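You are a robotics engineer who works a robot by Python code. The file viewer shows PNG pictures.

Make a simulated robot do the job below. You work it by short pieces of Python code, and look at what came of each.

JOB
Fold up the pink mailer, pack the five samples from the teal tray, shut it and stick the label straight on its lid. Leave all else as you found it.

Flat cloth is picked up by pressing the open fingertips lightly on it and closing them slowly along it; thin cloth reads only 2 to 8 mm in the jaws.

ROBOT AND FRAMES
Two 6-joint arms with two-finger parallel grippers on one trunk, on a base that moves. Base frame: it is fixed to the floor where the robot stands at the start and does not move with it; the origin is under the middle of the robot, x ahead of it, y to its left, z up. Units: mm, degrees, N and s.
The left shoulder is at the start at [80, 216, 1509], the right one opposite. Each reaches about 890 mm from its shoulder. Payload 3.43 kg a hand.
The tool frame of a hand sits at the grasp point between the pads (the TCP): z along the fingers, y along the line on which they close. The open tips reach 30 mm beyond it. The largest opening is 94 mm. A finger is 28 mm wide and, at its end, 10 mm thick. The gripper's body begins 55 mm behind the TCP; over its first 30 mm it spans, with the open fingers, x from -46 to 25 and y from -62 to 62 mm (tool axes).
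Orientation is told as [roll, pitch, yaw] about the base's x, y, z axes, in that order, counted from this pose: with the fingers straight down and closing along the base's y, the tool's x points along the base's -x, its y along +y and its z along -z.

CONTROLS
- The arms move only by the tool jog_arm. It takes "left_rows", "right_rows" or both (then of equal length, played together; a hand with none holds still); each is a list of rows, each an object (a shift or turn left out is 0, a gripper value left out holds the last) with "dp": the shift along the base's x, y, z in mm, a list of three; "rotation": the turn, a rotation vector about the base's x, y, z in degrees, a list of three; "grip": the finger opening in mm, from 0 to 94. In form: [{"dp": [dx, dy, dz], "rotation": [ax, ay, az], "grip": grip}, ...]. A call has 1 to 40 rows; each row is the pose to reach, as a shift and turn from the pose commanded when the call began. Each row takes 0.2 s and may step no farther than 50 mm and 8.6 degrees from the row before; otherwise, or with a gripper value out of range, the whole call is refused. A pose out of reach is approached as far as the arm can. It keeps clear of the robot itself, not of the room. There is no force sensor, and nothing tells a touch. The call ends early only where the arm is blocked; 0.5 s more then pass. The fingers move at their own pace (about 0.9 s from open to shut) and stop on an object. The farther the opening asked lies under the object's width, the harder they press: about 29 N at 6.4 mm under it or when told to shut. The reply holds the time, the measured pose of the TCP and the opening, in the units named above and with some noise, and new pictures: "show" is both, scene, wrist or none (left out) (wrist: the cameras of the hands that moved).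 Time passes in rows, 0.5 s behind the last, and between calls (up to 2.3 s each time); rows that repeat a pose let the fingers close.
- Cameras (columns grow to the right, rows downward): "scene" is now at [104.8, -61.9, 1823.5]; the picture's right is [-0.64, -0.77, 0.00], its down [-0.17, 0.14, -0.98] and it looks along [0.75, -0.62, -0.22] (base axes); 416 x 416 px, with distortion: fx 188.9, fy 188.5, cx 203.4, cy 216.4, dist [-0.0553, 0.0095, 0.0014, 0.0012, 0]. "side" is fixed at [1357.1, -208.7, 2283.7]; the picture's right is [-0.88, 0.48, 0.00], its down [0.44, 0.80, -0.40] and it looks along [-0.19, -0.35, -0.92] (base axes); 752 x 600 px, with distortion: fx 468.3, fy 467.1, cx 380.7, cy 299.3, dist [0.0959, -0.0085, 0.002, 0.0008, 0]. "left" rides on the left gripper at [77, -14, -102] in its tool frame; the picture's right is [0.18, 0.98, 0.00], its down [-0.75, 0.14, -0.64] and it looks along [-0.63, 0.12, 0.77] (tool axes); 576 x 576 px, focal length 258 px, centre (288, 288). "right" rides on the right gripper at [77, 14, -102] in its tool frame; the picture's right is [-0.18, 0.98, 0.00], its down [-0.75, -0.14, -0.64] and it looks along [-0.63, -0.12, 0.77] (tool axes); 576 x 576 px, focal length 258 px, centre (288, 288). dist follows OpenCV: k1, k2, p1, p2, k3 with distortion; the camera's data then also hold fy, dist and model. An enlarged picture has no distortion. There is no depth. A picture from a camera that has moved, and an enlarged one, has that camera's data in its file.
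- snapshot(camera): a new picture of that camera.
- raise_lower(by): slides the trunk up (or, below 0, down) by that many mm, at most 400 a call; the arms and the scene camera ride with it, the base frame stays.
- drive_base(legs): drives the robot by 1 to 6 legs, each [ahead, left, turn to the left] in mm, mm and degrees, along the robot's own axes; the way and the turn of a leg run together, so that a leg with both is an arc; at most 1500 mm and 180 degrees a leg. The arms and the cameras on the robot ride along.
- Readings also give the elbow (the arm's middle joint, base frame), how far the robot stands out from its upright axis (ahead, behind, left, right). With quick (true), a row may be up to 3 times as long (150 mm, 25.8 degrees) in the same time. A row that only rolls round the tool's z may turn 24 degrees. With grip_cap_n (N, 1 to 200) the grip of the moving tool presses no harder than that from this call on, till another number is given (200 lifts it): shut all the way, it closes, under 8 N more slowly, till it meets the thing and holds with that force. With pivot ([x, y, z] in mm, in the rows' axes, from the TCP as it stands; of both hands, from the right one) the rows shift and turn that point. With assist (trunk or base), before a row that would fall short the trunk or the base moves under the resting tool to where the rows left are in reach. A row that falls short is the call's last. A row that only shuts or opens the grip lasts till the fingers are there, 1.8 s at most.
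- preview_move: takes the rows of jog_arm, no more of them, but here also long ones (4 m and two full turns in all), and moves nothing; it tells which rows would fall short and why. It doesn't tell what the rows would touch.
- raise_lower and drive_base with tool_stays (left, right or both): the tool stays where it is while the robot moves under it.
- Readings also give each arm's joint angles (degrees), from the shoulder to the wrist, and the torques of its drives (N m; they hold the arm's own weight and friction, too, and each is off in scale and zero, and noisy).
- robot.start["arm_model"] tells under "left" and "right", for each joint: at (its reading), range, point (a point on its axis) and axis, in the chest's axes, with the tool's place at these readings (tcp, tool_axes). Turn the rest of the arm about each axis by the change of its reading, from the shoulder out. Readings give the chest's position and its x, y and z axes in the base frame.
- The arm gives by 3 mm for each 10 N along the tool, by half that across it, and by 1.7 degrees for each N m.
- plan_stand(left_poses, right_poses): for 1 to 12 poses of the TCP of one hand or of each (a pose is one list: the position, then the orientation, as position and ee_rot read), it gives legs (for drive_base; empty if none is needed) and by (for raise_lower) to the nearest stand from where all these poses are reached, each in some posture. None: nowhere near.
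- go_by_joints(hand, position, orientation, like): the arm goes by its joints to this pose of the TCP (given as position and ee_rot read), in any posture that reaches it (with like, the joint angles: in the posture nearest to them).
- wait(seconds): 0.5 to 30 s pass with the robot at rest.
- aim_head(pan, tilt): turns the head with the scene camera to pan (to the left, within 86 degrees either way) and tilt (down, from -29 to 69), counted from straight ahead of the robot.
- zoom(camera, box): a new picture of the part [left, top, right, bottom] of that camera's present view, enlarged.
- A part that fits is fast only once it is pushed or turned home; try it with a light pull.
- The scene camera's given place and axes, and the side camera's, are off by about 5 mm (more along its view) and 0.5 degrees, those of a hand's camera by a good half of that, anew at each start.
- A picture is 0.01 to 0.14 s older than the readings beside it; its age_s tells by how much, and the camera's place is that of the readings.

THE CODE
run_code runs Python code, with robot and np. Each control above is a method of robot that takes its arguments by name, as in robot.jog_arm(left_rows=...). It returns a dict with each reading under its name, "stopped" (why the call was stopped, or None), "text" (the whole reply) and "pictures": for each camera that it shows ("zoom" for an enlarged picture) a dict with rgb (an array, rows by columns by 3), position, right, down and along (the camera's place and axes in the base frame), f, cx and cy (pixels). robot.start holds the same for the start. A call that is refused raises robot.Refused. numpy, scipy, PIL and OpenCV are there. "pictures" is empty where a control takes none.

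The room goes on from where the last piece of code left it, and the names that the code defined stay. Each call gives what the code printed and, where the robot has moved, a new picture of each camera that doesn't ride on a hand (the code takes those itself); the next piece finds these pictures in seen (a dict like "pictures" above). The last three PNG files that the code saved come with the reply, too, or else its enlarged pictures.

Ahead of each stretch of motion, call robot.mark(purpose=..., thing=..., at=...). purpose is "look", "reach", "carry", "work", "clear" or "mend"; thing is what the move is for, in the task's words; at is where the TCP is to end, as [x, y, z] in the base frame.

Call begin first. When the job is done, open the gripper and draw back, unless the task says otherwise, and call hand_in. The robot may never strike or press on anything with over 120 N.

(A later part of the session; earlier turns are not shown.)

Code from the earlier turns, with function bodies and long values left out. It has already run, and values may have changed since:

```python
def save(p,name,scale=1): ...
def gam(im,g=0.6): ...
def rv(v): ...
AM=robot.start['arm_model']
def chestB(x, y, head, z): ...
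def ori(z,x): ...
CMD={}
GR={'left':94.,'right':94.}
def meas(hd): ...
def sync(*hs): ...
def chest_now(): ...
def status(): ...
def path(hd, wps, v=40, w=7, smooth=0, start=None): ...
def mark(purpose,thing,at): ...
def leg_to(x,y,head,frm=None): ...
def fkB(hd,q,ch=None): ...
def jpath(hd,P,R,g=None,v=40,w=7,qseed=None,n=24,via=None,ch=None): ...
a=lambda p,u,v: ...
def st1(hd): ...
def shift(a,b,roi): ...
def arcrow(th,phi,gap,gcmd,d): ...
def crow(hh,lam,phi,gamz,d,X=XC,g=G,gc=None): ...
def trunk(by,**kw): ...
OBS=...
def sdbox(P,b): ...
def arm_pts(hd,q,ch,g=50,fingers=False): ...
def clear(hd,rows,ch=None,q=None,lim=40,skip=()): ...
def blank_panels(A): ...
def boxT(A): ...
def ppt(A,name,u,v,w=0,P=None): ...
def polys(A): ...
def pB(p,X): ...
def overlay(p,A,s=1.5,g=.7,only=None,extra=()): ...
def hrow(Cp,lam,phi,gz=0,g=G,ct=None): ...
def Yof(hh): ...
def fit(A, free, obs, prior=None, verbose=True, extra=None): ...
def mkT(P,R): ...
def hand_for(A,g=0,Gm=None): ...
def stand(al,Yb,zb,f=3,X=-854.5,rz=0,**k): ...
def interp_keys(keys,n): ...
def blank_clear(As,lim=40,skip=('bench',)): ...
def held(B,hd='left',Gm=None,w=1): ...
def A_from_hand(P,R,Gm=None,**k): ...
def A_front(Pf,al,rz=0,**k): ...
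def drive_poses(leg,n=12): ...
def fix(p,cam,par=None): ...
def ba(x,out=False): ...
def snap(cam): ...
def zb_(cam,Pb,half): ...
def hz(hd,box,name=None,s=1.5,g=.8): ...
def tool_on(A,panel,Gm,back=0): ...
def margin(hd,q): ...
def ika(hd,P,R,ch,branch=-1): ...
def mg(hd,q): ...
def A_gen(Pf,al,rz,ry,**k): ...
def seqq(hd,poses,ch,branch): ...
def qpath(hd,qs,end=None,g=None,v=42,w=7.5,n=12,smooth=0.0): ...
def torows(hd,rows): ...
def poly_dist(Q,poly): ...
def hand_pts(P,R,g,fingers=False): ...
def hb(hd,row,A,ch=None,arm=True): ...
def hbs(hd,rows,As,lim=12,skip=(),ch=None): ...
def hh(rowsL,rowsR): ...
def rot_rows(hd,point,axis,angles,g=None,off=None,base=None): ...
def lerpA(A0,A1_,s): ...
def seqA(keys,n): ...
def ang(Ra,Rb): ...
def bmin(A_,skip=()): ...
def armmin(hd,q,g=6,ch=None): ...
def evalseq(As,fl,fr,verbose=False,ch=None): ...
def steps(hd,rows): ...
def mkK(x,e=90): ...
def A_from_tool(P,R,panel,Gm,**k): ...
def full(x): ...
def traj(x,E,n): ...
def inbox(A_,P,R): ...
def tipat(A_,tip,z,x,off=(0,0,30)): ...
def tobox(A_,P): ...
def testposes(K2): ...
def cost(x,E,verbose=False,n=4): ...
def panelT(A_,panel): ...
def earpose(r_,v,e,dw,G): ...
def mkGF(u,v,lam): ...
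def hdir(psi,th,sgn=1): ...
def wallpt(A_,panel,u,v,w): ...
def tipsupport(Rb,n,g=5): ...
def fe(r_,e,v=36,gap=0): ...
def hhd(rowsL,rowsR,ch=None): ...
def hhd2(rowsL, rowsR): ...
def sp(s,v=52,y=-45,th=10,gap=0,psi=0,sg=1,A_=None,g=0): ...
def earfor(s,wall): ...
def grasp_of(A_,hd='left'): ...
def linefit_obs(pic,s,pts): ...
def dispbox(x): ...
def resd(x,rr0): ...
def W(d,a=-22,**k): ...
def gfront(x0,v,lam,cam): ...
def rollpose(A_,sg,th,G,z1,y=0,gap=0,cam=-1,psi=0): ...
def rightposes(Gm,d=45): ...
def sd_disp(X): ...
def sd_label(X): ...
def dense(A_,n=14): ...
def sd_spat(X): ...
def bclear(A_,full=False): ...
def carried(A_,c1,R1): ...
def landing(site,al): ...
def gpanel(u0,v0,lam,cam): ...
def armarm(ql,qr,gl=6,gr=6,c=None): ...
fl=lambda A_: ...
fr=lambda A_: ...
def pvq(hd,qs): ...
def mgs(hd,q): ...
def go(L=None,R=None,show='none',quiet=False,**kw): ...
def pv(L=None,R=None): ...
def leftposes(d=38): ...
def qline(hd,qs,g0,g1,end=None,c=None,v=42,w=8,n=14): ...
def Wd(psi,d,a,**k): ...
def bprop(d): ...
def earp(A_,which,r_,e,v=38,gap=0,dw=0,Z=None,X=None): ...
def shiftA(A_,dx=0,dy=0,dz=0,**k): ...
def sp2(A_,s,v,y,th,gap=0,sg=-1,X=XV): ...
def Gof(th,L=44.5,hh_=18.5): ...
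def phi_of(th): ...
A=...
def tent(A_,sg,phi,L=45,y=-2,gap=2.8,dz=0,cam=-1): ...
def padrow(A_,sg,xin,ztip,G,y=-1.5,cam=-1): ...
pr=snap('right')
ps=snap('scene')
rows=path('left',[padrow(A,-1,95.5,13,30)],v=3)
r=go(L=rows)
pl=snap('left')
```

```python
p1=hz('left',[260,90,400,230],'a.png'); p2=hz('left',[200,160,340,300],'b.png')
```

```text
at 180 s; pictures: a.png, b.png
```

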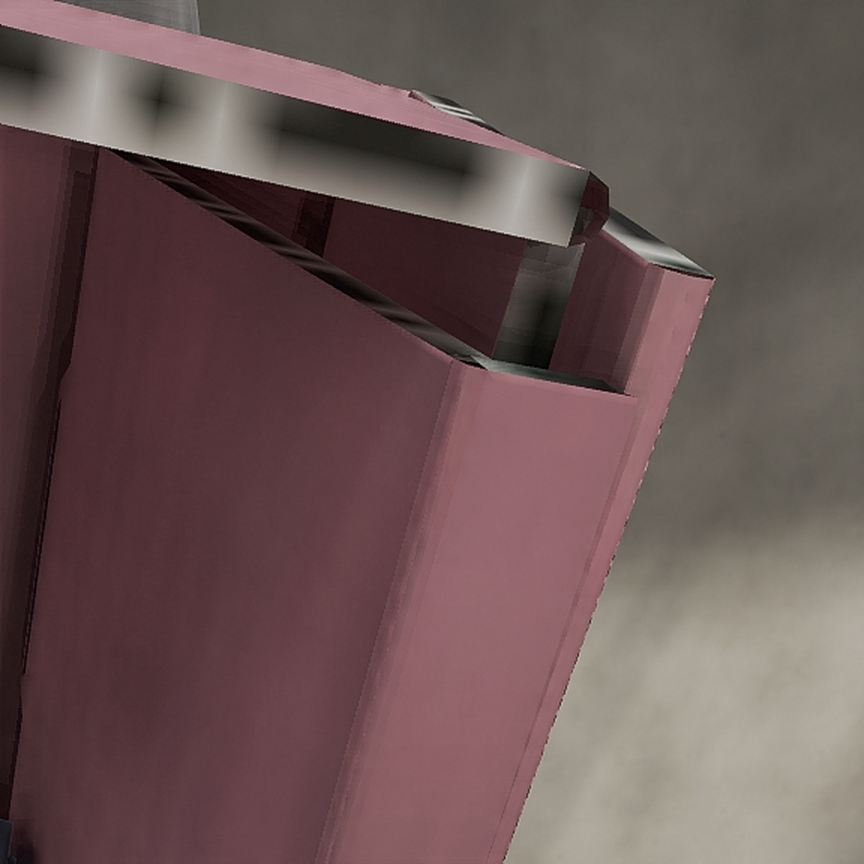

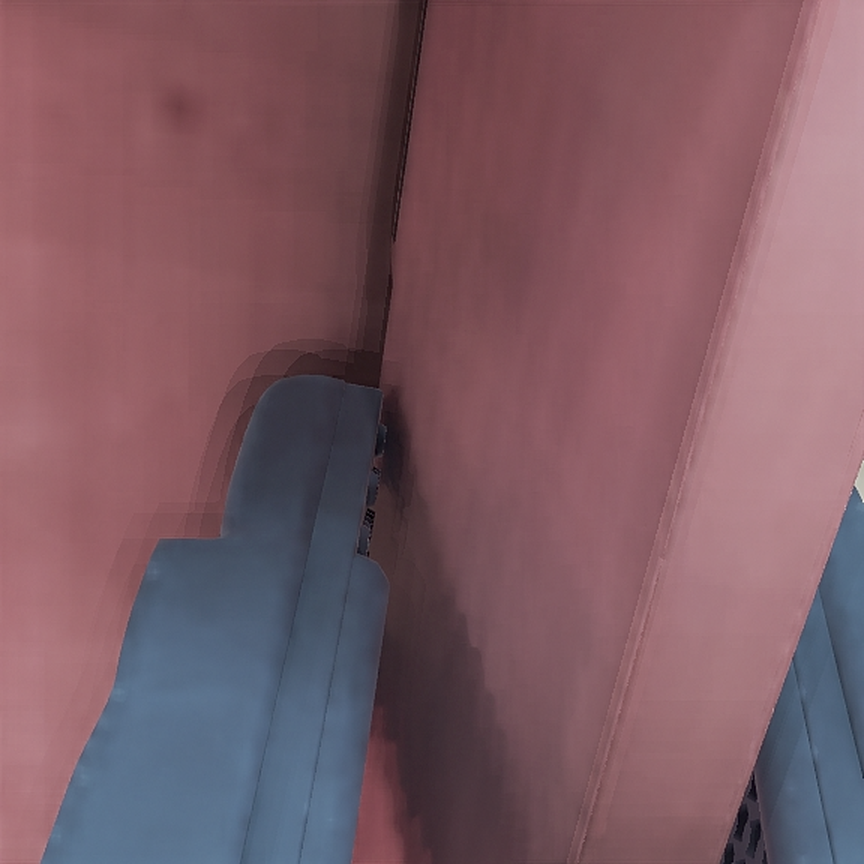

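```python
rows=path('left',[padrow(A,-1,95.0,14,21),padrow(A,-1,98.5,14,17)],v=1.5)
rows=[padrow(A,-1,95.0,13.5,26),padrow(A,-1,95.5,14,22),padrow(A,-1,98.5,14,18),padrow(A,-1,99.5,14,16),padrow(A,-1,99.5,14,16)]
mark('work','left inner wall of the pink mailer',rows[-1][0])
r=go(L=rows,quiet=True); print(r['text'][:100]); status()
pl=snap('left'); save(overlay(pl,A,1.5,only=['base','sl']),'c.png')
p1=hz('left',[260,90,400,230],'a.png'); p2=hz('left',[200,160,340,300],'b.png')
```

```text
time_s: 181.7
left_position: [107.1, -1242.2, 942.2]
left_ee_rot: [0.6, 0.3, 18.8]
left_finger_gap: 
t 181.7 chest [1016.7  635.7 1450.7] head 38.96
left P [ 674.9 1048.4  942.2] err [-1.  -1.7 -2.8] rerr [-0.7 -0.1  0.3] z [0.0, -0.01, -1.0] x [0.95, -0.32, 0.01] gap 12.9 q [-25.0, 25.0, 0.0, 74.0, -0.0, -99.0, 57.0] tq [0.28, 13.4, 0.13, 7.97, 0.2, 0.1, 0.05]
right P [ 792.8 1171.8  945.3] err [-0.2 -0.5  1.3] rerr [-0.2  0.3 -0.2] z [-0.09, -0.16, -0.98] x [-0.32, -0.93, 0.18] gap 7.1 q [-2.0, 22.0, 0.0, 77.0, 10.0, -102.0, 62.0] tq [0.49, 15.66, 0.63, 8.44, 0.15, 0.78, 0.05]
at 182 s; pictures: scene, side, c.png, a.png, b.png
```

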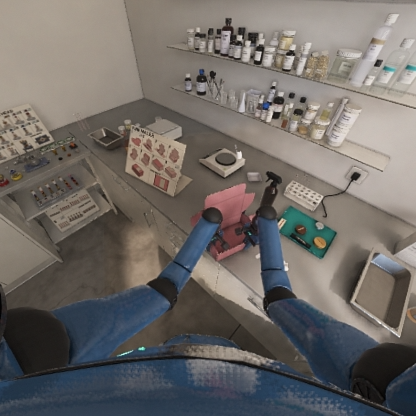

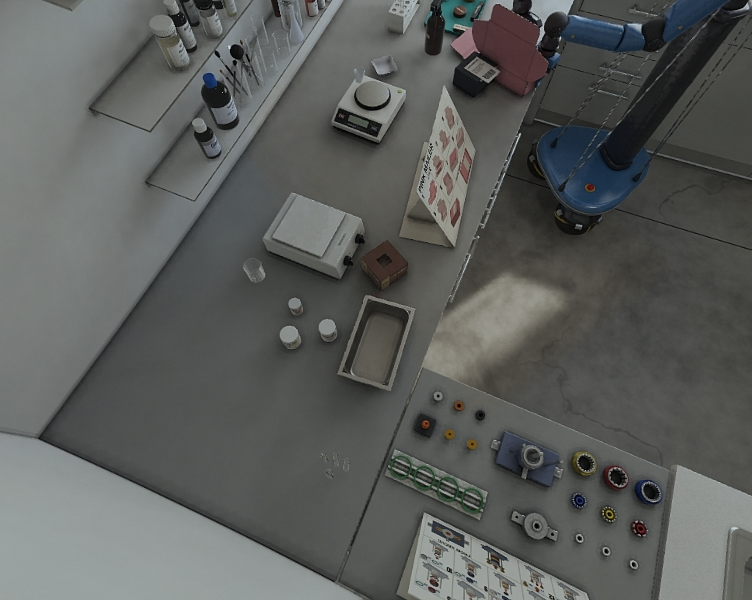

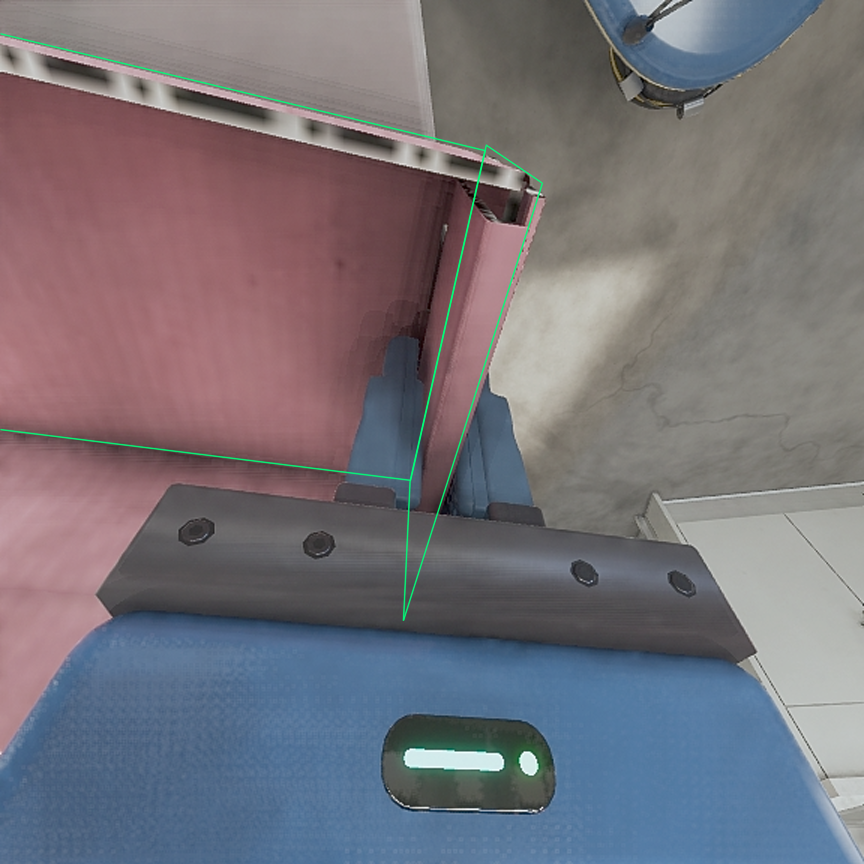

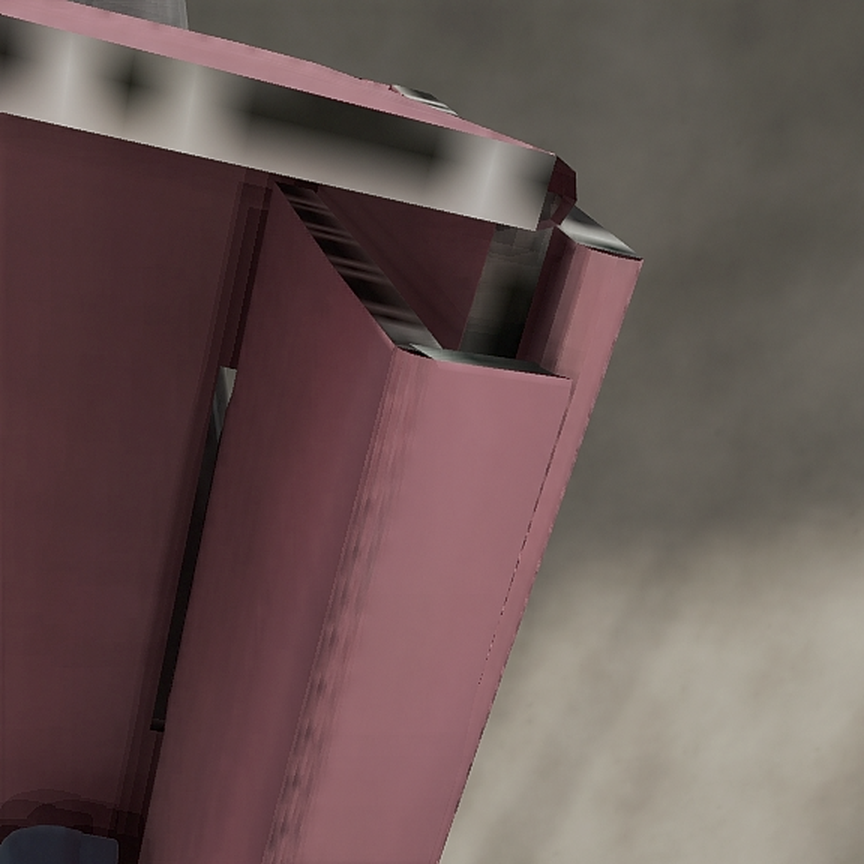

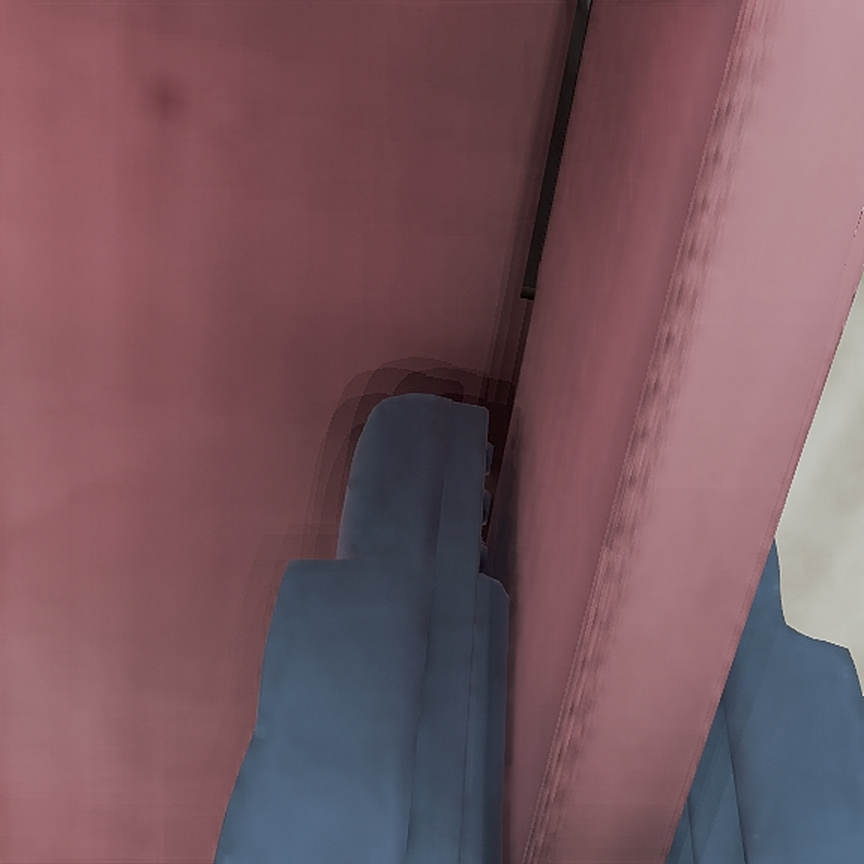

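```python
print(r['text']); print([k for k in r.keys()])
p1=hz('left',[270,130,330,230],'a.png')
save(gam(zb_('scene',inbox(A,[-100,0,40],np.eye(3))[0],25),.8),'c.png',2)
```

```text
time_s: 181.7
left_position: [107.1, -1242.2, 942.2]
left_ee_rot: [0.6, 0.3, 18.8]
left_finger_gap: 12.9
left_joint angles: [-24.6, 24.8, 0.0, 73.7, -0.1, -99.2, 56.8]
left_joint torques: [0.28, 13.4, 0.13, 7.97, 0.2, 0.1, 0.05]
left_elbow: [-143.6, -1048.8, 1135.9]
right_position: [89.3, -1412.0, 945.3]
right_ee_rot: [2.2, 10.3, -71.3]
right_finger_gap: 7.1
right_joint angles: [-2.0, 22.4, 0.0, 77.2, 10.3, -102.5, 62.2]
right_joint torques: [0.49, 15.66, 0.63, 8.44, 0.15, 0.78, 0.05]
right_elbow: [-217.6, -1384.8, 1128.5]
left joints allow a turn about the tool's z of: [230.0, -110.0]
trunk travel left (down, up): [-783.0, 57.0]
robot x, y, heading: [-414.1, -1123.0, -13.6]
stands out: [618.0, 401.0, 340.0, 321.0]
chest position: [-415.7, -1124.7, 1450.7]
chest axes: [[0.973, -0.2307, 0.001], [0.2307, 0.973, -0.0004], [-0.0009, 0.0006, 1.0]]
head pan, tilt: [5.0, 51.9]
['stopped', 'text', 'time_s', 'left_position', 'left_ee_rot', 'left_finger_gap', 'left_joint angles', 'left_joint torques', 'left_elbow', 'right_position', 'right_ee_rot', 'right_finger_gap', 'right_joint angles', 'right_joint torques', 'right_elbow', "left joints allow a turn about the tool's z of", 'trunk travel left (down, up)', 'robot x, y, heading', 'stands out', 'chest position', 'chest axes', 'head pan, tilt', 'pictures']
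at 182 s; pictures: a.png, c.png
```

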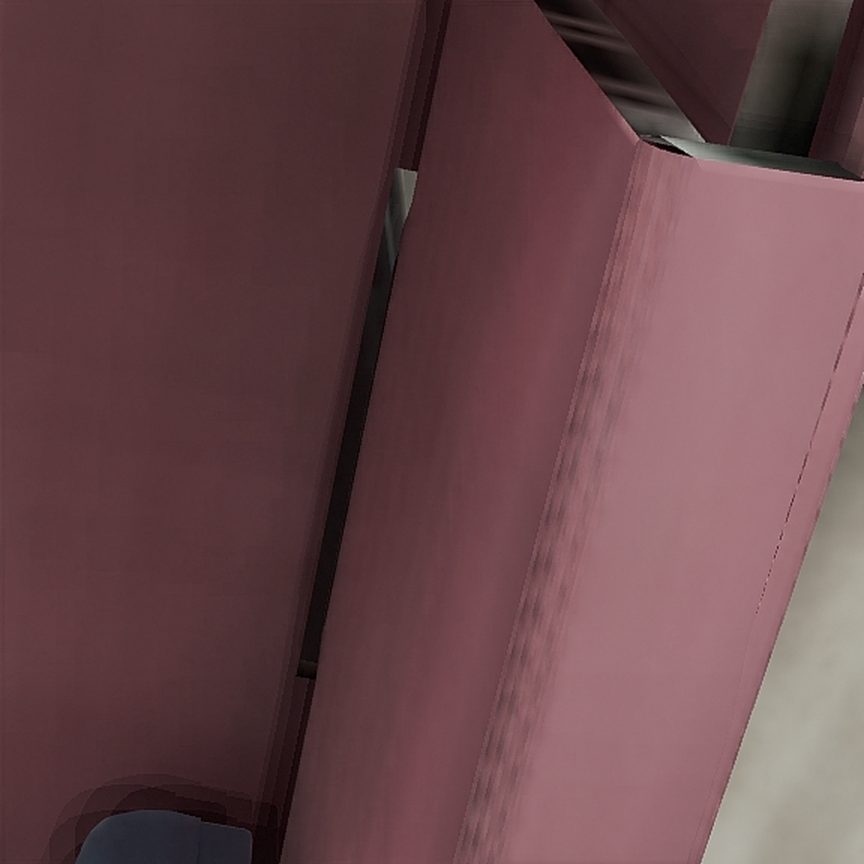

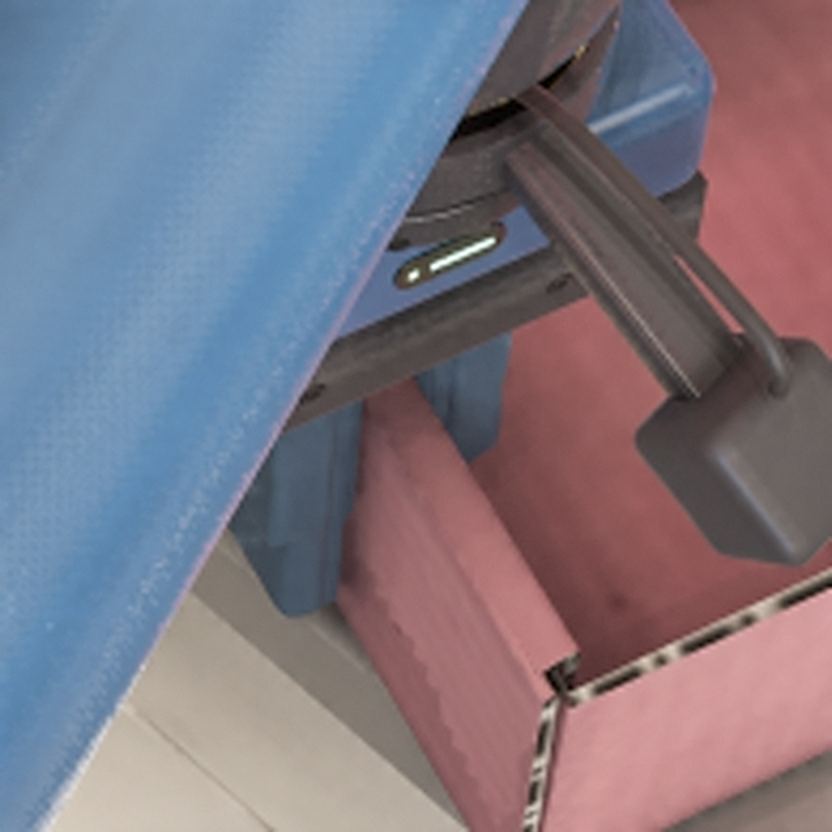

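```python
Pm,Rm=meas('left'); print('left in box',tobox(A,Pm).round(1), (boxT(A)[:3,:3].T@Rm).round(2))
def lhold(A_,zt=11): return padrow(A_,-1,109.1-6.5,zt,13)[:2]
def ear2(A_,xs,th=70,cam=1,z=42,y=-2,g=28):
    """two spread fingertips (along y) push both right ears; xs: x of the fingertips' inner side"""
    t=np.radians(th); Z=np.array([-np.cos(t),0,-np.sin(t)]); U=np.array([-np.sin(t),0,np.cos(t)])
    R=ori(Z,U*cam); tip=np.array([xs,y,z])-U*11
    return (*inbox(A_,tip-Z*30,R),g)
def rposes(A_):
    return [ear2(A_,108),ear2(A_,150),sp2(A_,35,95,-2,-10,sg=1,X=[0,-1,0])]+[rollpose(A_,1,th,Gof(th)+4*max(th,0)/90,54) for th in (-6,20,45,70,90)]+[padrow(A_,1,102,11,14)]
import itertools,time
t0=time.time(); res=[]
A0=dict(A,il=90,pl=90,sl=90,f=89,b=89)
for (bx,by,rz) in [(740,1112,0),(745,1105,-10),(745,1100,-19),(760,1125,10)]:
  A_=dict(A0,x=bx,y=by,rz=rz); RP=rposes(A_); LP=lhold(A_); best=[]
  for x,hd_,z in itertools.product(range(640,1000,40),(-20,-10,0,10,20),(1300,1350,1400,1450,1500)):
    ymax=1005-(160*np.cos(np.radians(hd_))+225*abs(np.sin(np.radians(hd_)))+75)
    for y in (ymax,ymax-60,ymax-120):
        c=chestB(x,y,hd_,z); m=mgs('left',ika('left',*LP,c))
        if m<3: continue
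        for p in RP:
            m=min(m,mgs('right',ika('right',p[0],p[1],c)))
            if m<0: break
        if m>0: best.append((round(m,1),x,round(y),hd_,z))
  best.sort(reverse=True); print((bx,by,rz),len(best),best[:8])
print(time.time()-t0)
```

```text
left in box [-109.4   -1.1   41.2] [[ 0. -1. -0.]
 [-1. -0. -0.]
 [ 0.  0. -1.]]
(740, 1112, 0) 134 [(16.1, 920, 650, 0, 1500), (16.0, 960, 583, 20, 1500), (15.3, 960, 613, 10, 1500), (15.2, 920, 613, 10, 1500), (14.7, 960, 710, 0, 1500), (14.1, 880, 650, 0, 1500), (14.0, 960, 650, 0, 1500), (14.0, 920, 583, 20, 1500)]
(745, 1105, -10) 163 [(16.8, 960, 650, 0, 1500), (16.0, 920, 673, -10, 1500), (15.7, 960, 613, 10, 1500), (14.7, 880, 613, -10, 1500), (14.5, 840, 613, -10, 1500), (14.4, 920, 650, 0, 1500), (14.3, 960, 583, 20, 1500), (14.0, 880, 673, -10, 1500)]
(745, 1100, -19) 173 [(19.0, 960, 613, -10, 1500), (18.5, 920, 613, -10, 1500), (17.1, 880, 613, -10, 1500), (16.1, 840, 643, -20, 1500), (15.7, 960, 650, 0, 1500), (15.2, 840, 613, -10, 1500), (15.0, 920, 673, -10, 1500), (14.7, 960, 613, 10, 1500)]
(760, 1125, 10) 67 [(12.2, 960, 770, 0, 1500), (12.2, 960, 643, 20, 1500), (11.7, 920, 673, 10, 1500), (11.5, 960, 733, 10, 1500), (11.4, 920, 710, 0, 1500), (11.0, 880, 710, 0, 1500), (10.9, 920, 643, 20, 1500), (10.7, 960, 703, 20, 1500)]
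4.28094482421875
at 182 s; pictures: none, as the robot has not moved
```

```python
c0=chest_now(); res=[]
for bx,by,rz,z in itertools.product((720,750,780,810),(1085,1110,1135),(-20,-10,0,10,20,30),(1400,1450,1500)):
    A_=dict(A0,x=bx,y=by,rz=rz); c=(np.array([c0[0][0],c0[0][1],z]),c0[1])
    m=mgs('left',ika('left',*lhold(A_),c))
    for p in rposes(A_):
        m=min(m,mgs('right',ika('right',p[0],p[1],c)))
        if m<0: break
    if m>0: res.append((round(m,1),bx,by,rz,z,round(bclear(dict(A_,sr=20,efr=65,ebr=65)))))
res.sort(reverse=True); print(len(res),res[:25])
# reach for the samples with a vertical or leaning hand
S={'tint':(846,1406,912),'masc':(970,1390,912),'bronz':(938,1450,910),'powder':(1043,1443,910),'balm':(1000,1545,910)}
for st in [(900,770,0,1450),(900,770,0,1400),(850,770,0,1450),(800,770,0,1450),(800,770,0,1400),(960,710,0,1450),(800,735,-10,1420)]:
    c=chestB(*st); o={}
    for k,p in S.items():
        for lean in (0,10,20,30):
            R=ori([0,np.sin(np.radians(lean)),-np.cos(np.radians(lean))],[0,-1,0]); q=ika('right',np.array(p)+[0,0,22],R,c)
            if mgs('right',q)>3: o[k]=lean;break
    print(st,o)
```

```text
87 [(12.3, 720, 1110, 10, 1500, 0), (12.1, 720, 1085, 20, 1500, 0), (11.4, 720, 1085, 10, 1500, 0), (11.1, 750, 1110, 10, 1500, -9), (11.0, 780, 1135, 10, 1500, -17), (10.8, 720, 1085, 0, 1500, -3), (10.5, 750, 1110, 0, 1500, -11), (10.3, 750, 1085, 10, 1500, -9), (10.0, 780, 1110, 10, 1500, -17), (9.9, 750, 1085, 0, 1500, -11), (9.8, 750, 1110, 20, 1500, -9), (9.7, 780, 1110, 0, 1500, -17), (9.6, 750, 1085, -10, 1500, 0), (9.5, 750, 1085, 20, 1500, -9), (9.3, 780, 1085, 0, 1500, -17), (9.2, 810, 1110, 0, 1500, -17), (9.1, 720, 1085, -10, 1500, -1), (9.0, 780, 1085, 10, 1500, -16), (9.0, 780, 1085, -10, 1500, -5), (8.9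, 780, 1085, -20, 1500, 15), (8.7, 810, 1085, -10, 1500, -7), (8.7, 810, 1085, -20, 1500, 6), (8.1, 810, 1085, 0, 1500, -17), (7.7, 780, 1110, 20, 1500, -17), (7.6, 810, 1135, 10, 1500, -17)]
(900, 770, 0, 1450) {'tint': 10, 'masc': 0, 'bronz': 10, 'powder': 0}
(900, 770, 0, 1400) {'tint': 0, 'masc': 0, 'bronz': 10, 'powder': 0, 'balm': 30}
(850, 770, 0, 1450) {'tint': 0, 'masc': 0, 'bronz': 10, 'powder': 0}
(800, 770, 0, 1450) {'tint': 0, 'masc': 0, 'bronz': 10, 'powder': 0}
(800, 770, 0, 1400) {'tint': 0, 'masc': 0, 'bronz': 0, 'powder': 0, 'balm': 30}
(960, 710, 0, 1450) {'masc': 20, 'powder': 30}
(800, 735, -10, 1420) {'tint': 20, 'masc': 0, 'bronz': 30, 'powder': 20}
at 182 s; pictures: none, as the robot has not moved
```

```python
GL=np.linalg.inv(boxT(A))@mkT(*meas('left'))          # left tool in box frame
A=dict(A,f=87,b=87)
A1=dict(A,x=752,y=1100,rz=-19)
c1=(c0[0]+[0,0,50],c0[1])
def lon(A_): T=boxT(A_)@GL; return T[:3,3],T[:3,:3]
print(bclear(A1,True), bclear(dict(A1,sr=45),True))
for p in [lon(A1)]: q=ika('left',*p,c1); print('L',q.round(),mgs('left',q))
def rp(A_,th,G,z1,gap): return rollpose(A_,1,th,G,z1,y=-1.5,gap=gap)
test=[ear2(A1,160,z=120),ear2(A1,150),ear2(A1,106),rp(A1,6,6,62,140),rp(A1,6,6,62,60),rp(A1,6,6,62,3),rp(A1,6,63,54,2)]+[rp(A1,th,Gof(th)+4*th/90,54,0) for th in (20,45,70,90)]+[padrow(A1,1,102,11,14)]
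for p in test:
    q=ika('right',p[0],p[1],c1); Aa,ra,nm=arm_pts('right',q,c1,p[2],True)
    print(q.round(),round(mgs('right',q),1),{k:round((sdbox(Aa,OBS[k])-ra).min()) for k in('bench','tissue','spat')},'armarm',round(armarm(ika('left',*lon(A1),c1),q,13,p[2],c1)))
```

```text
{'disp': (13, 'dl'), 'label': (16, 'dl'), 'tissue': (8, 'sr'), 'spat': (12, 'base')} {'disp': (13, 'dl'), 'label': (16, 'dl'), 'tissue': (8, 'sr'), 'spat': (12, 'base')}
Traceback (most recent call last):
  File "code162", line 7, in <module>
    for p in [lon(A1)]: q=ika('left',*p,c1); print('L',q.round(),mgs('left',q))
                                                       ^^^^^^^
AttributeError: 'NoneType' object has no attribute 'round'
at 182 s; pictures: none, as the robot has not moved
```

```python
def rp(A_,th,G,z1,gap): return rollpose(A_,1,th,G,z1,y=-1.5,gap=gap)
def tests(A1): return [ear2(A1,150),ear2(A1,106),rp(A1,6,6,62,140),rp(A1,6,6,62,60),rp(A1,6,6,62,3),rp(A1,6,63,54,2)]+[rp(A1,th,Gof(th)+4*th/90,54,0) for th in (20,45,70,90)]+[padrow(A1,1,102,11,14),padrow(A1,1,102,85,30)]
for bx,by,rz in [(752,1100,-19),(765,1095,-19),(770,1090,-17),(760,1090,-14)]:
  A_=dict(A,x=bx,y=by,rz=rz); print((bx,by,rz),bclear(A_,True))
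  for z in (1440,1460,1480,1500):
    c=(np.array([*c0[0][:2],z]),c0[1]); ql=ika('left',*lon(A_),c)
    print('  ',z,'L',round(mgs('left',ql)),None if ql is None else ql.round(),'R',[round(mgs('right',ika('right',p[0],p[1],c))) for p in tests(A_)])
A_=dict(A,x=752,y=1100,rz=-19)
for st in [(940,650,0,1450),(940,650,0,1500),(900,690,0,1450),(900,650,-5,1450),(900,650,-5,1500),(900,770,0,1450),(900,770,0,1500)]:
    c=chestB(*st); ql=ika('left',*lon(A_),c)
    print(st,'L',round(mgs('left',ql)),None if ql is None else ql.round(),'R',[round(mgs('right',ika('right',p[0],p[1],c))) for p in tests(A_)])
```

```text
(752, 1100, -19) {'disp': (13, 'dl'), 'label': (16, 'dl'), 'tissue': (8, 'sr'), 'spat': (12, 'base')}
   1440 L 18 [-24.  44.   0.  43.  -1. -86. -33.] R [21, 17, 10, 34, 38, 37, 38, 41, 17, -1, 6, -7]
   1460 L 11 [-24.  45.   0.  36.  -1. -81. -33.] R [22, 17, 11, 35, 39, 38, 38, 46, 21, 3, 10, -4]
   1480 L 2 [-24.  48.   0.  27.  -1. -75. -33.] R [22, 18, 12, 36, 40, 39, 39, 45, 24, 6, 13, 0]
   1500 L -99 None R [23, 18, 12, 38, 42, 41, 40, 45, 28, 10, 17, 4]
(765, 1095, -19) {'disp': (22, 'dl'), 'label': (25, 'dl'), 'tissue': (8, 'sr'), 'spat': (13, 'base')}
   1440 L 22 [-26.  41.   0.  47.  -1. -88. -32.] R [22, 18, 5, 33, 36, 36, 36, 39, 17, -1, 6, -8]
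   1460 L 16 [-26.  42.   0.  41.  -1. -84. -32.] R [23, 18, 6, 34, 38, 37, 36, 44, 21, 2, 9, -4]
   1480 L 9 [-26.  44.   0.  34.  -1. -78. -32.] R [24, 19, 6, 36, 39, 38, 37, 43, 24, 6, 13, 0]
   1500 L -4 [-26.  49.   0.  21.  -1. -70. -32.] R [25, 20, 7, 38, 41, 39, 38, 43, 28, 9, 17, 3]
(770, 1090, -17) {'disp': (24, 'dl'), 'label': (27, 'dl'), 'tissue': (7, 'sr'), 'spat': (14, 'base')}
   1440 L 25 [-26.  39.   0.  52.  -1. -90. -30.] R [21, 21, 3, 33, 37, 36, 36, 38, 16, -2, 6, -8]
   1460 L 22 [-26.  40.   0.  47.  -1. -86. -30.] R [25, 22, 3, 33, 38, 37, 37, 43, 20, 2, 9, -4]
   1480 L 15 [-26.  41.   0.  40.  -1. -81. -30.] R [28, 22, 4, 33, 40, 39, 38, 43, 24, 6, 13, 0]
   1500 L 7 [-26.  43.   0.  32.  -1. -75. -30.] R [29, 23, 5, 34, 41, 40, 38, 43, 28, 9, 17, 3]
(760, 1090, -14) {'disp': (16, 'dl'), 'label': (19, 'dl'), 'tissue': (3, 'sr'), 'spat': (13, 'base')}
   1440 L 24 [-24.  38.   0.  53.  -1. -91. -28.] R [20, 20, 6, 33, 40, 39, 39, 42, 16, -1, 6, -8]
   1460 L 23 [-24.  39.   0.  48.  -1. -87. -28.] R [24, 24, 6, 33, 41, 40, 40, 45, 20, 2, 10, -4]
   1480 L 17 [-24.  40.   0.  42.  -1. -82. -28.] R [27, 25, 7, 33, 42, 41, 40, 46, 23, 6, 13, 0]
   1500 L 9 [-24.  42.   0.  34.  -1. -76. -28.] R [31, 26, 8, 33, 44, 42, 41, 46, 27, 9, 17, 3]
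(940, 650, 0, 1450) L 10 [  10.    9.    0.   96.   -1. -105.  -29.] R [21, 23, 30, 49, 54, 53, 54, 43, 20, 6, 12, -1]
(940, 650, 0, 1500) L 19 [ 10.   9.   0.  88.  -1. -96. -29.] R [30, 27, 31, 49, 53, 54, 51, 50, 28, 14, 21, 7]
(900, 690, 0, 1450) L 8 [   5.    2.    0.  105.   -1. -107.  -24.] R [20, 21, 16, 39, 47, 46, 46, 41, 18, 2, 9, -4]
(900, 650, -5, 1450) L 9 [  11.    6.    0.  100.   -1. -106.  -25.] R [19, 21, 24, 42, 53, 53, 54, 39, 18, 5, 11, -2]
(900, 650, -5, 1500) L 18 [ 11.   5.   0.  92.  -1. -97. -25.] R [28, 30, 25, 42, 52, 53, 57, 47, 27, 14, 20, 7]
(900, 770, 0, 1450) L 8 [   7.  -10.    0.  118.   -1. -107.  -26.] R [23, 17, 1, 32, 35, 34, 34, 39, 19, 0, 7, -6]
(900, 770, 0, 1500) L 17 [  7. -11.   0. 109.  -1. -98. -26.] R [24, 19, 3, 36, 39, 38, 36, 41, 28, 9, 16, 3]
at 182 s; pictures: none, as the robot has not moved
```

```python
for bx,by,rz,bz in [(735,1090,0,946),(735,1095,-5,946)]:
  A_=dict(A,x=bx,y=by,rz=rz,z=bz); print((bx,by,rz),bclear(A_,True)); Ad=dict(A,x=735,y=1108,rz=0)
  for st in [(900,770,0,1500),(860,770,0,1500),(820,770,0,1500),(940,770,0,1500),(900,720,0,1500),(900,680,0,1500)]:
    c=chestB(*st); ql=ika('left',*lon(A_),c); T=tests(A_)[:-5]+tests(Ad)[-5:]
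    print(st,'L',round(mgs('left',ql)),None if ql is None else ql.round(),'R',[round(mgs('right',ika('right',p[0],p[1],c))) for p in T])
c=chestB(900,770,0,1500)
for p in T:
    q=ika('right',p[0],p[1],c); print(q.round())
print(AM['right']['range'])
```

```text
(735, 1090, 0) {'label': (10, 'ebl'), 'tissue': (27, 'sr'), 'spat': (39, 'sr')}
(900, 770, 0, 1500) L 9 [  13.  -17.    0.  122.   -1. -106.  -13.] R [17, 19, 3, 20, 33, 34, 37, 37, 23, 10, 17, 4]
(860, 770, 0, 1500) L 9 [   4.  -18.    0.  123.   -1. -106.   -4.] R [15, 17, -4, 11, 24, 25, 29, 32, 21, 9, 17, 3]
(820, 770, 0, 1500) L 9 [  -6.  -18.    0.  123.   -1. -106.    6.] R [13, 15, -10, 3, 15, 15, 20, 27, 19, 9, 16, 3]
(940, 770, 0, 1500) L 9 [  22.  -15.    0.  121.   -1. -106.  -22.] R [19, 20, 11, 29, 42, 43, 45, 41, 24, 11, 18, 5]
(900, 720, 0, 1500) L 8 [  11.   -9.    0.  116.   -1. -107.  -11.] R [15, 18, 7, 21, 32, 33, 35, 34, 22, 11, 18, 5]
(900, 680, 0, 1500) L 8 [  10.   -3.    0.  109.   -1. -107.  -10.] R [15, 17, 9, 22, 31, 32, 34, 33, 22, 13, 20, 7]
(735, 1095, -5) {'disp': (27, 'base'), 'label': (0, 'sl'), 'tissue': (26, 'sr'), 'spat': (39, 'base')}
(900, 770, 0, 1500) L 9 [  12.  -14.    0.  120.   -1. -106.  -17.] R [19, 20, 5, 25, 40, 40, 44, 37, 23, 10, 17, 4]
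(860, 770, 0, 1500) L 9 [   4.  -15.    0.  121.   -1. -106.   -9.] R [18, 19, -3, 15, 29, 30, 34, 32, 21, 9, 17, 3]
(820, 770, 0, 1500) L 9 [  -5.  -15.    0.  121.   -1. -106.    0.] R [15, 18, -10, 5, 19, 20, 24, 27, 19, 9, 16, 3]
(940, 770, 0, 1500) L 9 [  21.  -13.    0.  119.   -1. -106.  -26.] R [20, 22, 14, 35, 48, 47, 47, 41, 24, 11, 18, 5]
(900, 720, 0, 1500) L 8 [  10.   -7.    0.  113.   -1. -107.  -15.] R [17, 19, 9, 26, 38, 38, 41, 34, 22, 11, 18, 5]
(900, 680, 0, 1500) L 8 [   9.   -0.    0.  107.   -1. -107.  -14.] R [17, 19, 12, 26, 37, 37, 39, 33, 22, 13, 20, 7]
[-32. -14.   0. 122.  16. -96. 131.]
[-39.  -9.   0. 118.  14. -95. 137.]
[  27.  -18.    0.   94.   78. -110.  -16.]
[  7. -20.   0.  96.  84. -90. -14.]
[ -9. -19.   0.  96.  87. -75. -12.]
[-10. -20.   0. 100.  86. -75.  -9.]
[-15. -21.   0. 110.  69. -71.   7.]
[-25. -11.   0. 109.  41. -78.  23.]
[-39.  -3.   0. 109.  15. -92.  42.]
[ -48.    5.    0.  100.   -0. -105.   48.]
[-47.   3.   0.  95.  -0. -98.  47.]
[ -46.    3.    0.  108.   -0. -111.   46.]
[[-107.0, 107.0], [-66.0, 124.0], [0.0, 0.0], [2.0, 147.0], [-164.0, 164.0], [-115.0, 115.0], [-172.0, 172.0]]
at 182 s; pictures: none, as the robot has not moved
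```

```python
c1=(c0[0]+[0,0,52],c0[1])
AF=dict(A,x=735,y=1108,rz=0); AH=dict(A,x=738,y=1088,rz=0,z=946)
print(bclear(AF,True),bclear(AH,True))
for A_ in (AH,AF):
    ql=ika('left',*lon(A_),c1); print('L',round(mgs('left',ql)),ql.round())
    for p in tests(A_):
        q=ika('right',p[0],p[1],c1); Aa,ra,nm=arm_pts('right',q,c1,p[2],True)
        print('  ',q.round(),round(mgs('right',q),1),{k:round((sdbox(Aa,OBS[k])-ra).min()) for k in('bench','tissue')},'armarm',round(armarm(ql,q,13,p[2],c1)))
```

```text
{'disp': (18, 'lid'), 'label': (-1, 'sl'), 'tissue': (-12, 'ir'), 'spat': (0, 'ebr')} {'label': (12, 'ebl'), 'tissue': (27, 'sr'), 'spat': (39, 'base')}
L 24 [-21.  34.   0.  57.  -1. -91. -17.]
   [  7.  -8.   0. 117.  17. -97. 125.] 17.6 {'bench': 81, 'tissue': 52} armarm 151
   [  1.  -4.   0. 113.  16. -96. 132.] 19.4 {'bench': 81, 'tissue': 69} armarm 108
   [  59.  -11.    0.   89.   79. -108.  -15.] 7.2 {'bench': 58, 'tissue': 70} armarm 276
   [ 41. -13.   0.  91.  84. -91. -13.] 23.9 {'bench': 58, 'tissue': 35} armarm 220
   [ 29. -13.   0.  90.  86. -79. -12.] 36.4 {'bench': 58, 'tissue': 34} armarm 164
   [ 28. -14.   0.  95.  86. -78.  -8.] 37.0 {'bench': 78, 'tissue': 51} armarm 154
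   [ 23. -15.   0. 105.  69. -75.   6.] 39.7 {'bench': 92, 'tissue': 72} armarm 136
   [ 11. -10.   0. 115.  39. -82.  31.] 33.1 {'bench': 95, 'tissue': 85} armarm 114
   [ -3.  -1.   0. 114.  15. -99.  46.] 16.1 {'bench': 98, 'tissue': 88} armarm 106
   [ -11.    8.    0.  104.    0. -112.   50.] 2.9 {'bench': 100, 'tissue': 91} armarm 74
   [ -10.    5.    0.  100.    0. -105.   49.] 9.9 {'bench': 57, 'tissue': 64} armarm 91
   [  -9.    7.    0.  112.    0. -118.   48.] -3.3 {'bench': 131, 'tissue': 108} armarm 101
L 8 [-22.  43.   0.  33.  -1. -76. -17.]
   [  9.  -6.   0. 107.  17. -90. 122.] 24.9 {'bench': 36, 'tissue': 5} armarm 151
   [  2.  -3.   0. 103.  16. -88. 128.] 26.8 {'bench': 36, 'tissue': 43} armarm 108
   [  57.   -5.    0.   74.   78. -104.  -23.] 10.7 {'bench': 13, 'tissue': 21} armarm 283
   [ 41.  -7.   0.  76.  84. -89. -21.] 25.6 {'bench': 13, 'tissue': 0} armarm 220
   [ 29.  -7.   0.  76.  88. -78. -20.] 36.6 {'bench': 13, 'tissue': 0} armarm 164
   [ 28.  -8.   0.  81.  87. -78. -16.] 37.2 {'bench': 33, 'tissue': 3} armarm 154
   [ 24. -10.   0.  93.  71. -73.  -1.] 41.8 {'bench': 47, 'tissue': 23} armarm 136
   [ 12.  -8.   0. 105.  40. -77.  25.] 38.5 {'bench': 50, 'tissue': 47} armarm 114
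   [ -1.   0.   0. 104.  15. -91.  42.] 23.8 {'bench': 53, 'tissue': 57} armarm 106
   [  -9.    9.    0.   94.    0. -104.   48.] 11.4 {'bench': 55, 'tissue': 60} armarm 74
   [ -8.   7.   0.  90.   0. -97.  47.] 18.5 {'bench': 12, 'tissue': 49} armarm 91
   [  -7.    7.    0.  103.    0. -110.   46.] 5.2 {'bench': 86, 'tissue': 65} armarm 101
at 182 s; pictures: none, as the robot has not moved
```

```python
Pr,Rr=CMD['right']
R1=[(Pr,Rr,22)]*2+path('right',[(Pr-Rr[:,2]*70,Rr,24),(Pr-Rr[:,2]*85+[45,-25,0],Rr,28)],v=35,start=(Pr,Rr,22),smooth=.4)
clear('right',R1); hbs('right',R1,A,lim=8)
Aup=dict(A,z=A['z']+52)
def Aat(s):
    # turn about the held wall first, shift late
    rz=A['rz']+(0-A['rz'])*s; hp0=lon(Aup)[0]; hp1=lon(AH)[0]; hp=hp0+(hp1-hp0)*np.array([s**1.5,s**2.5,s**3])
    B=dict(A,rz=rz,x=0,y=0,z=0); o=hp-lon(B)[0]; return dict(B,x=o[0],y=o[1],z=o[2])
N=13; ss=(1-np.cos(np.linspace(0,np.pi,N+1)[1:]))/2*.5+np.linspace(0,1,N+1)[1:]*.5
As=[Aat(s) for s in ss]
L2=[(*lon(a),GR['left']) for a in As]
print([bclear(a,True) for a in As[::2]])
st=(R1[-1][0]+[0,0,52],R1[-1][1],28)
W1=ear2(AH,185,z=125,y=-22); W2=ear2(AH,165,z=100,y=-6)
R2=path('right',[W1,W2],v=20,w=7,start=st,smooth=.6); print(len(R2))
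R2=[R2[min(i,len(R2)-1)] for i in range(max(N,len(R2)))]
q0=ika('right',st[0],st[1],c1); clear('right',R2,c1,q0); hbs('right',R2,As,lim=25,ch=c1)
clear('left',L2,c1,ika('left',*lon(Aup),c1))
print([round(armarm(ika('left',l[0],l[1],c1),ika('right',r_[0],r_[1],c1),13,28,c1)) for l,r_ in zip(L2,R2)])
```

```text
right n 6 ikerr 23.9 jump 6 min [  -2.   17.    0.   77.   10. -115.   61.] max [   2.   24.    0.   97.   11. -103.   63.] end [   2.   17.    0.   97.   11. -115.   61.]
  clearances {}
   right to blank {('front', 'fing'): (7.5, 0)}
[{'disp': (11, 'back'), 'label': (17, 'back'), 'spray': (34, 'ir')}, {'disp': (28, 'back'), 'label': (29, 'back')}, {'label': (39, 'back'), 'tissue': (31, 'sr')}, {'label': (39, 'back'), 'tissue': (25, 'sr')}, {'label': (37, 'ebl'), 'tissue': (28, 'sr')}, {'label': (22, 'ebl'), 'tissue': (28, 'sr')}, {'label': (12, 'ebl'), 'tissue': (27, 'sr'), 'spat': (39, 'base')}]
12
right n 13 ikerr 24.8 jump 7 min [   3.   -8.    0.  101.   13. -115.   68.] max [  11.   14.    0.  132.   19. -108.  127.] end [   9.   -7.    0.  127.   18. -108.  127.]
  clearances {}
   right to blank {}
left n 13 ikerr 0.0 jump 7 min [-25.  25.   0.  57.  -1. -99. -17.] max [-21.  34.   0.  74.  -0. -91.  54.] end [-21.  34.   0.  57.  -1. -91. -17.]
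  clearances {}
[90, 95, 100, 108, 116, 125, 135, 147, 158, 168, 167, 161, 162]
at 182 s; pictures: none, as the robot has not moved
```

```python
ax=boxT(A)[:3,1]
Ra=rv(ax*-14)@Rr; print(Ra[:,2].round(2))
R1=[(Pr,Rr,22)]*2+path('right',[(Pr+[0,0,72]+boxT(A)[:3,0]*8,Ra,24),(Pr+[45,-25,84],rv(ax*-20)@Rr,28)],v=35,start=(Pr,Rr,22),smooth=.4)
Q=clear('right',R1); hbs('right',R1,A,lim=8)
st=(R1[-1][0]+[0,0,52],R1[-1][1],28); q0=ika('right',st[0],st[1],c1); print(q0.round())
for th in (50,55,60,65,70):
    print(th,[ (lambda q:(round(mgs('right',q)),round(q[5])))(ika('right',*ear2(AH,x,th=th,z=z,y=y)[:2],c1)) for x,z,y in((185,110,-22),(165,80,-6),(150,42,-2),(106,42,-2))])
```

```text
[-0.   0.1 -1. ]
right n 6 ikerr 0.0 jump 8 min [  -8.   13.    0.   77.   -9. -113.   62.] max [  -2.   22.    0.  107.   10. -103.   63.] end [  -8.   13.    0.  107.   -9. -113.   62.]
  clearances {}
   right to blank {('front', 'fing'): (6.9, 2)}
[  -8.   13.    0.  107.   -9. -113.   62.]
50 [(16, -99), (22, -93), (29, -86), (34, -81)]
55 [(14, -101), (20, -95), (27, -88), (31, -84)]
60 [(11, -104), (17, -98), (24, -91), (27, -88)]
65 [(8, -107), (14, -101), (21, -94), (23, -92)]
70 [(4, -111), (10, -105), (18, -97), (19, -96)]
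at 182 s; pictures: none, as the robot has not moved
```

```python
W1=ear2(AH,190,th=55,z=112,y=-24); W2=ear2(AH,168,th=60,z=85,y=-6)
R2=path('right',[W1,W2],v=18,w=6.5,start=st,smooth=.6); print(len(R2))
clear('right',R2,c1,q0); hbs('right',R2,As,lim=25,ch=c1)
if pv(R=R1):
    mark('clear','front wall of the pink mailer',R1[-1][0]); r=go(R=R1,quiet=True)
    if not r['stopped']:
        mark('carry','pink mailer',lon(AH)[0]); trunk(52); status()
        pl=snap('left'); save(overlay(pl,Aup,1.5,only=['base','sl','front','back']),'a.png')
        pz=zb_('scene',inbox(Aup,[30,0,60],np.eye(3))[0],70); save(overlay(pz,Aup,2),'b.png')
```

```text
15
right n 15 ikerr 0.0 jump 5 min [  -7.  -15.    0.  109.   -5. -115.   67.] max [ 22.  11.   0. 130.  33. -99. 120.] end [ 17. -12.   0. 125.  28. -99. 120.]
  clearances {}
   right to blank {}
  preview: every row is in reach
t 185.6 chest [1016.6  637.  1504. ] head 38.96
left P [ 676.2 1050.8  995.2] err [ 0.3  0.7 -1.8] rerr [-1.1 -0.1  0.4] z [0.0, -0.02, -1.0] x [0.95, -0.32, 0.01] gap 16.2 q [-25.0, 25.0, 0.0, 73.0, -0.0, -100.0, 57.0] tq [0.41, 11.72, 0.04, 7.44, 0.0, -0.14, 0.11]
right P [ 837.1 1149.5 1079.1] err [-1.   2.2 -0.9] rerr [-0.1  0.6 -0.1] z [0.02, 0.17, -0.98] x [-0.32, -0.93, -0.17] gap 27.6 q [-8.0, 12.0, 0.0, 107.0, -8.0, -113.0, 62.0] tq [0.53, 14.65, 0.57, 9.65, -0.11, 0.12, 0.01]
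at 186 s; pictures: scene, side, a.png, b.png
```

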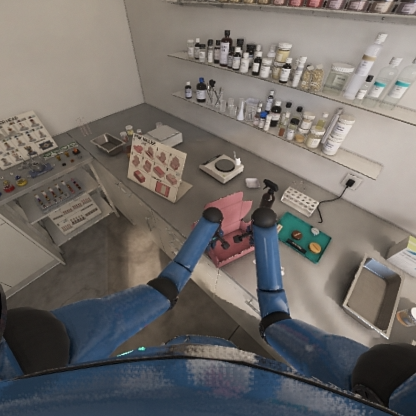

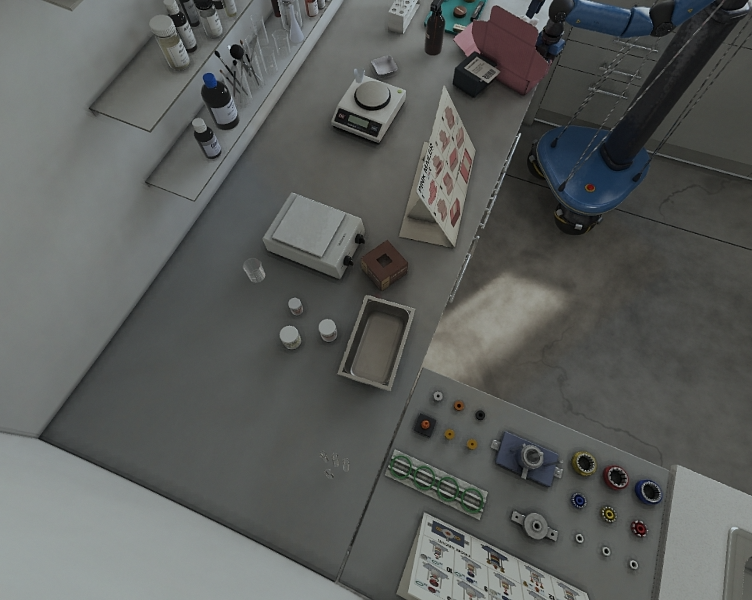

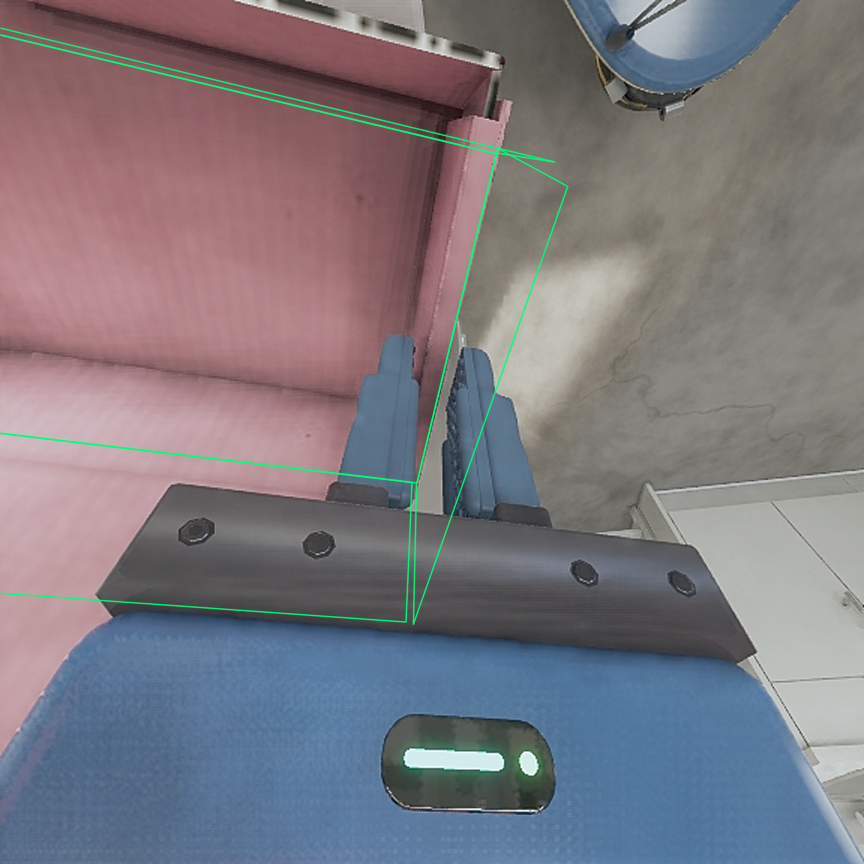

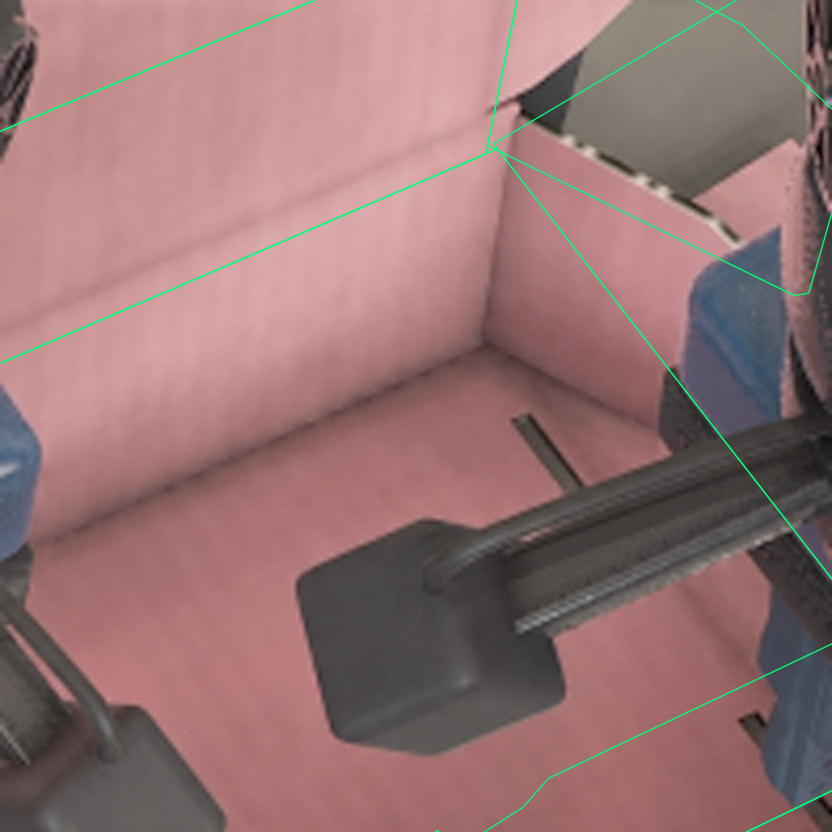

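```python
p1=hz('left',[260,20,360,120],'a.png'); p2=hz('left',[240,90,340,230],'b.png')
pz=zb_('scene',inbox(A,[-90,-20,40],np.eye(3))[0],35); save(overlay(pz,A,2,only=['front','sl','pl']),'c.png')
```

```text
at 186 s; pictures: a.png, b.png, c.png
```

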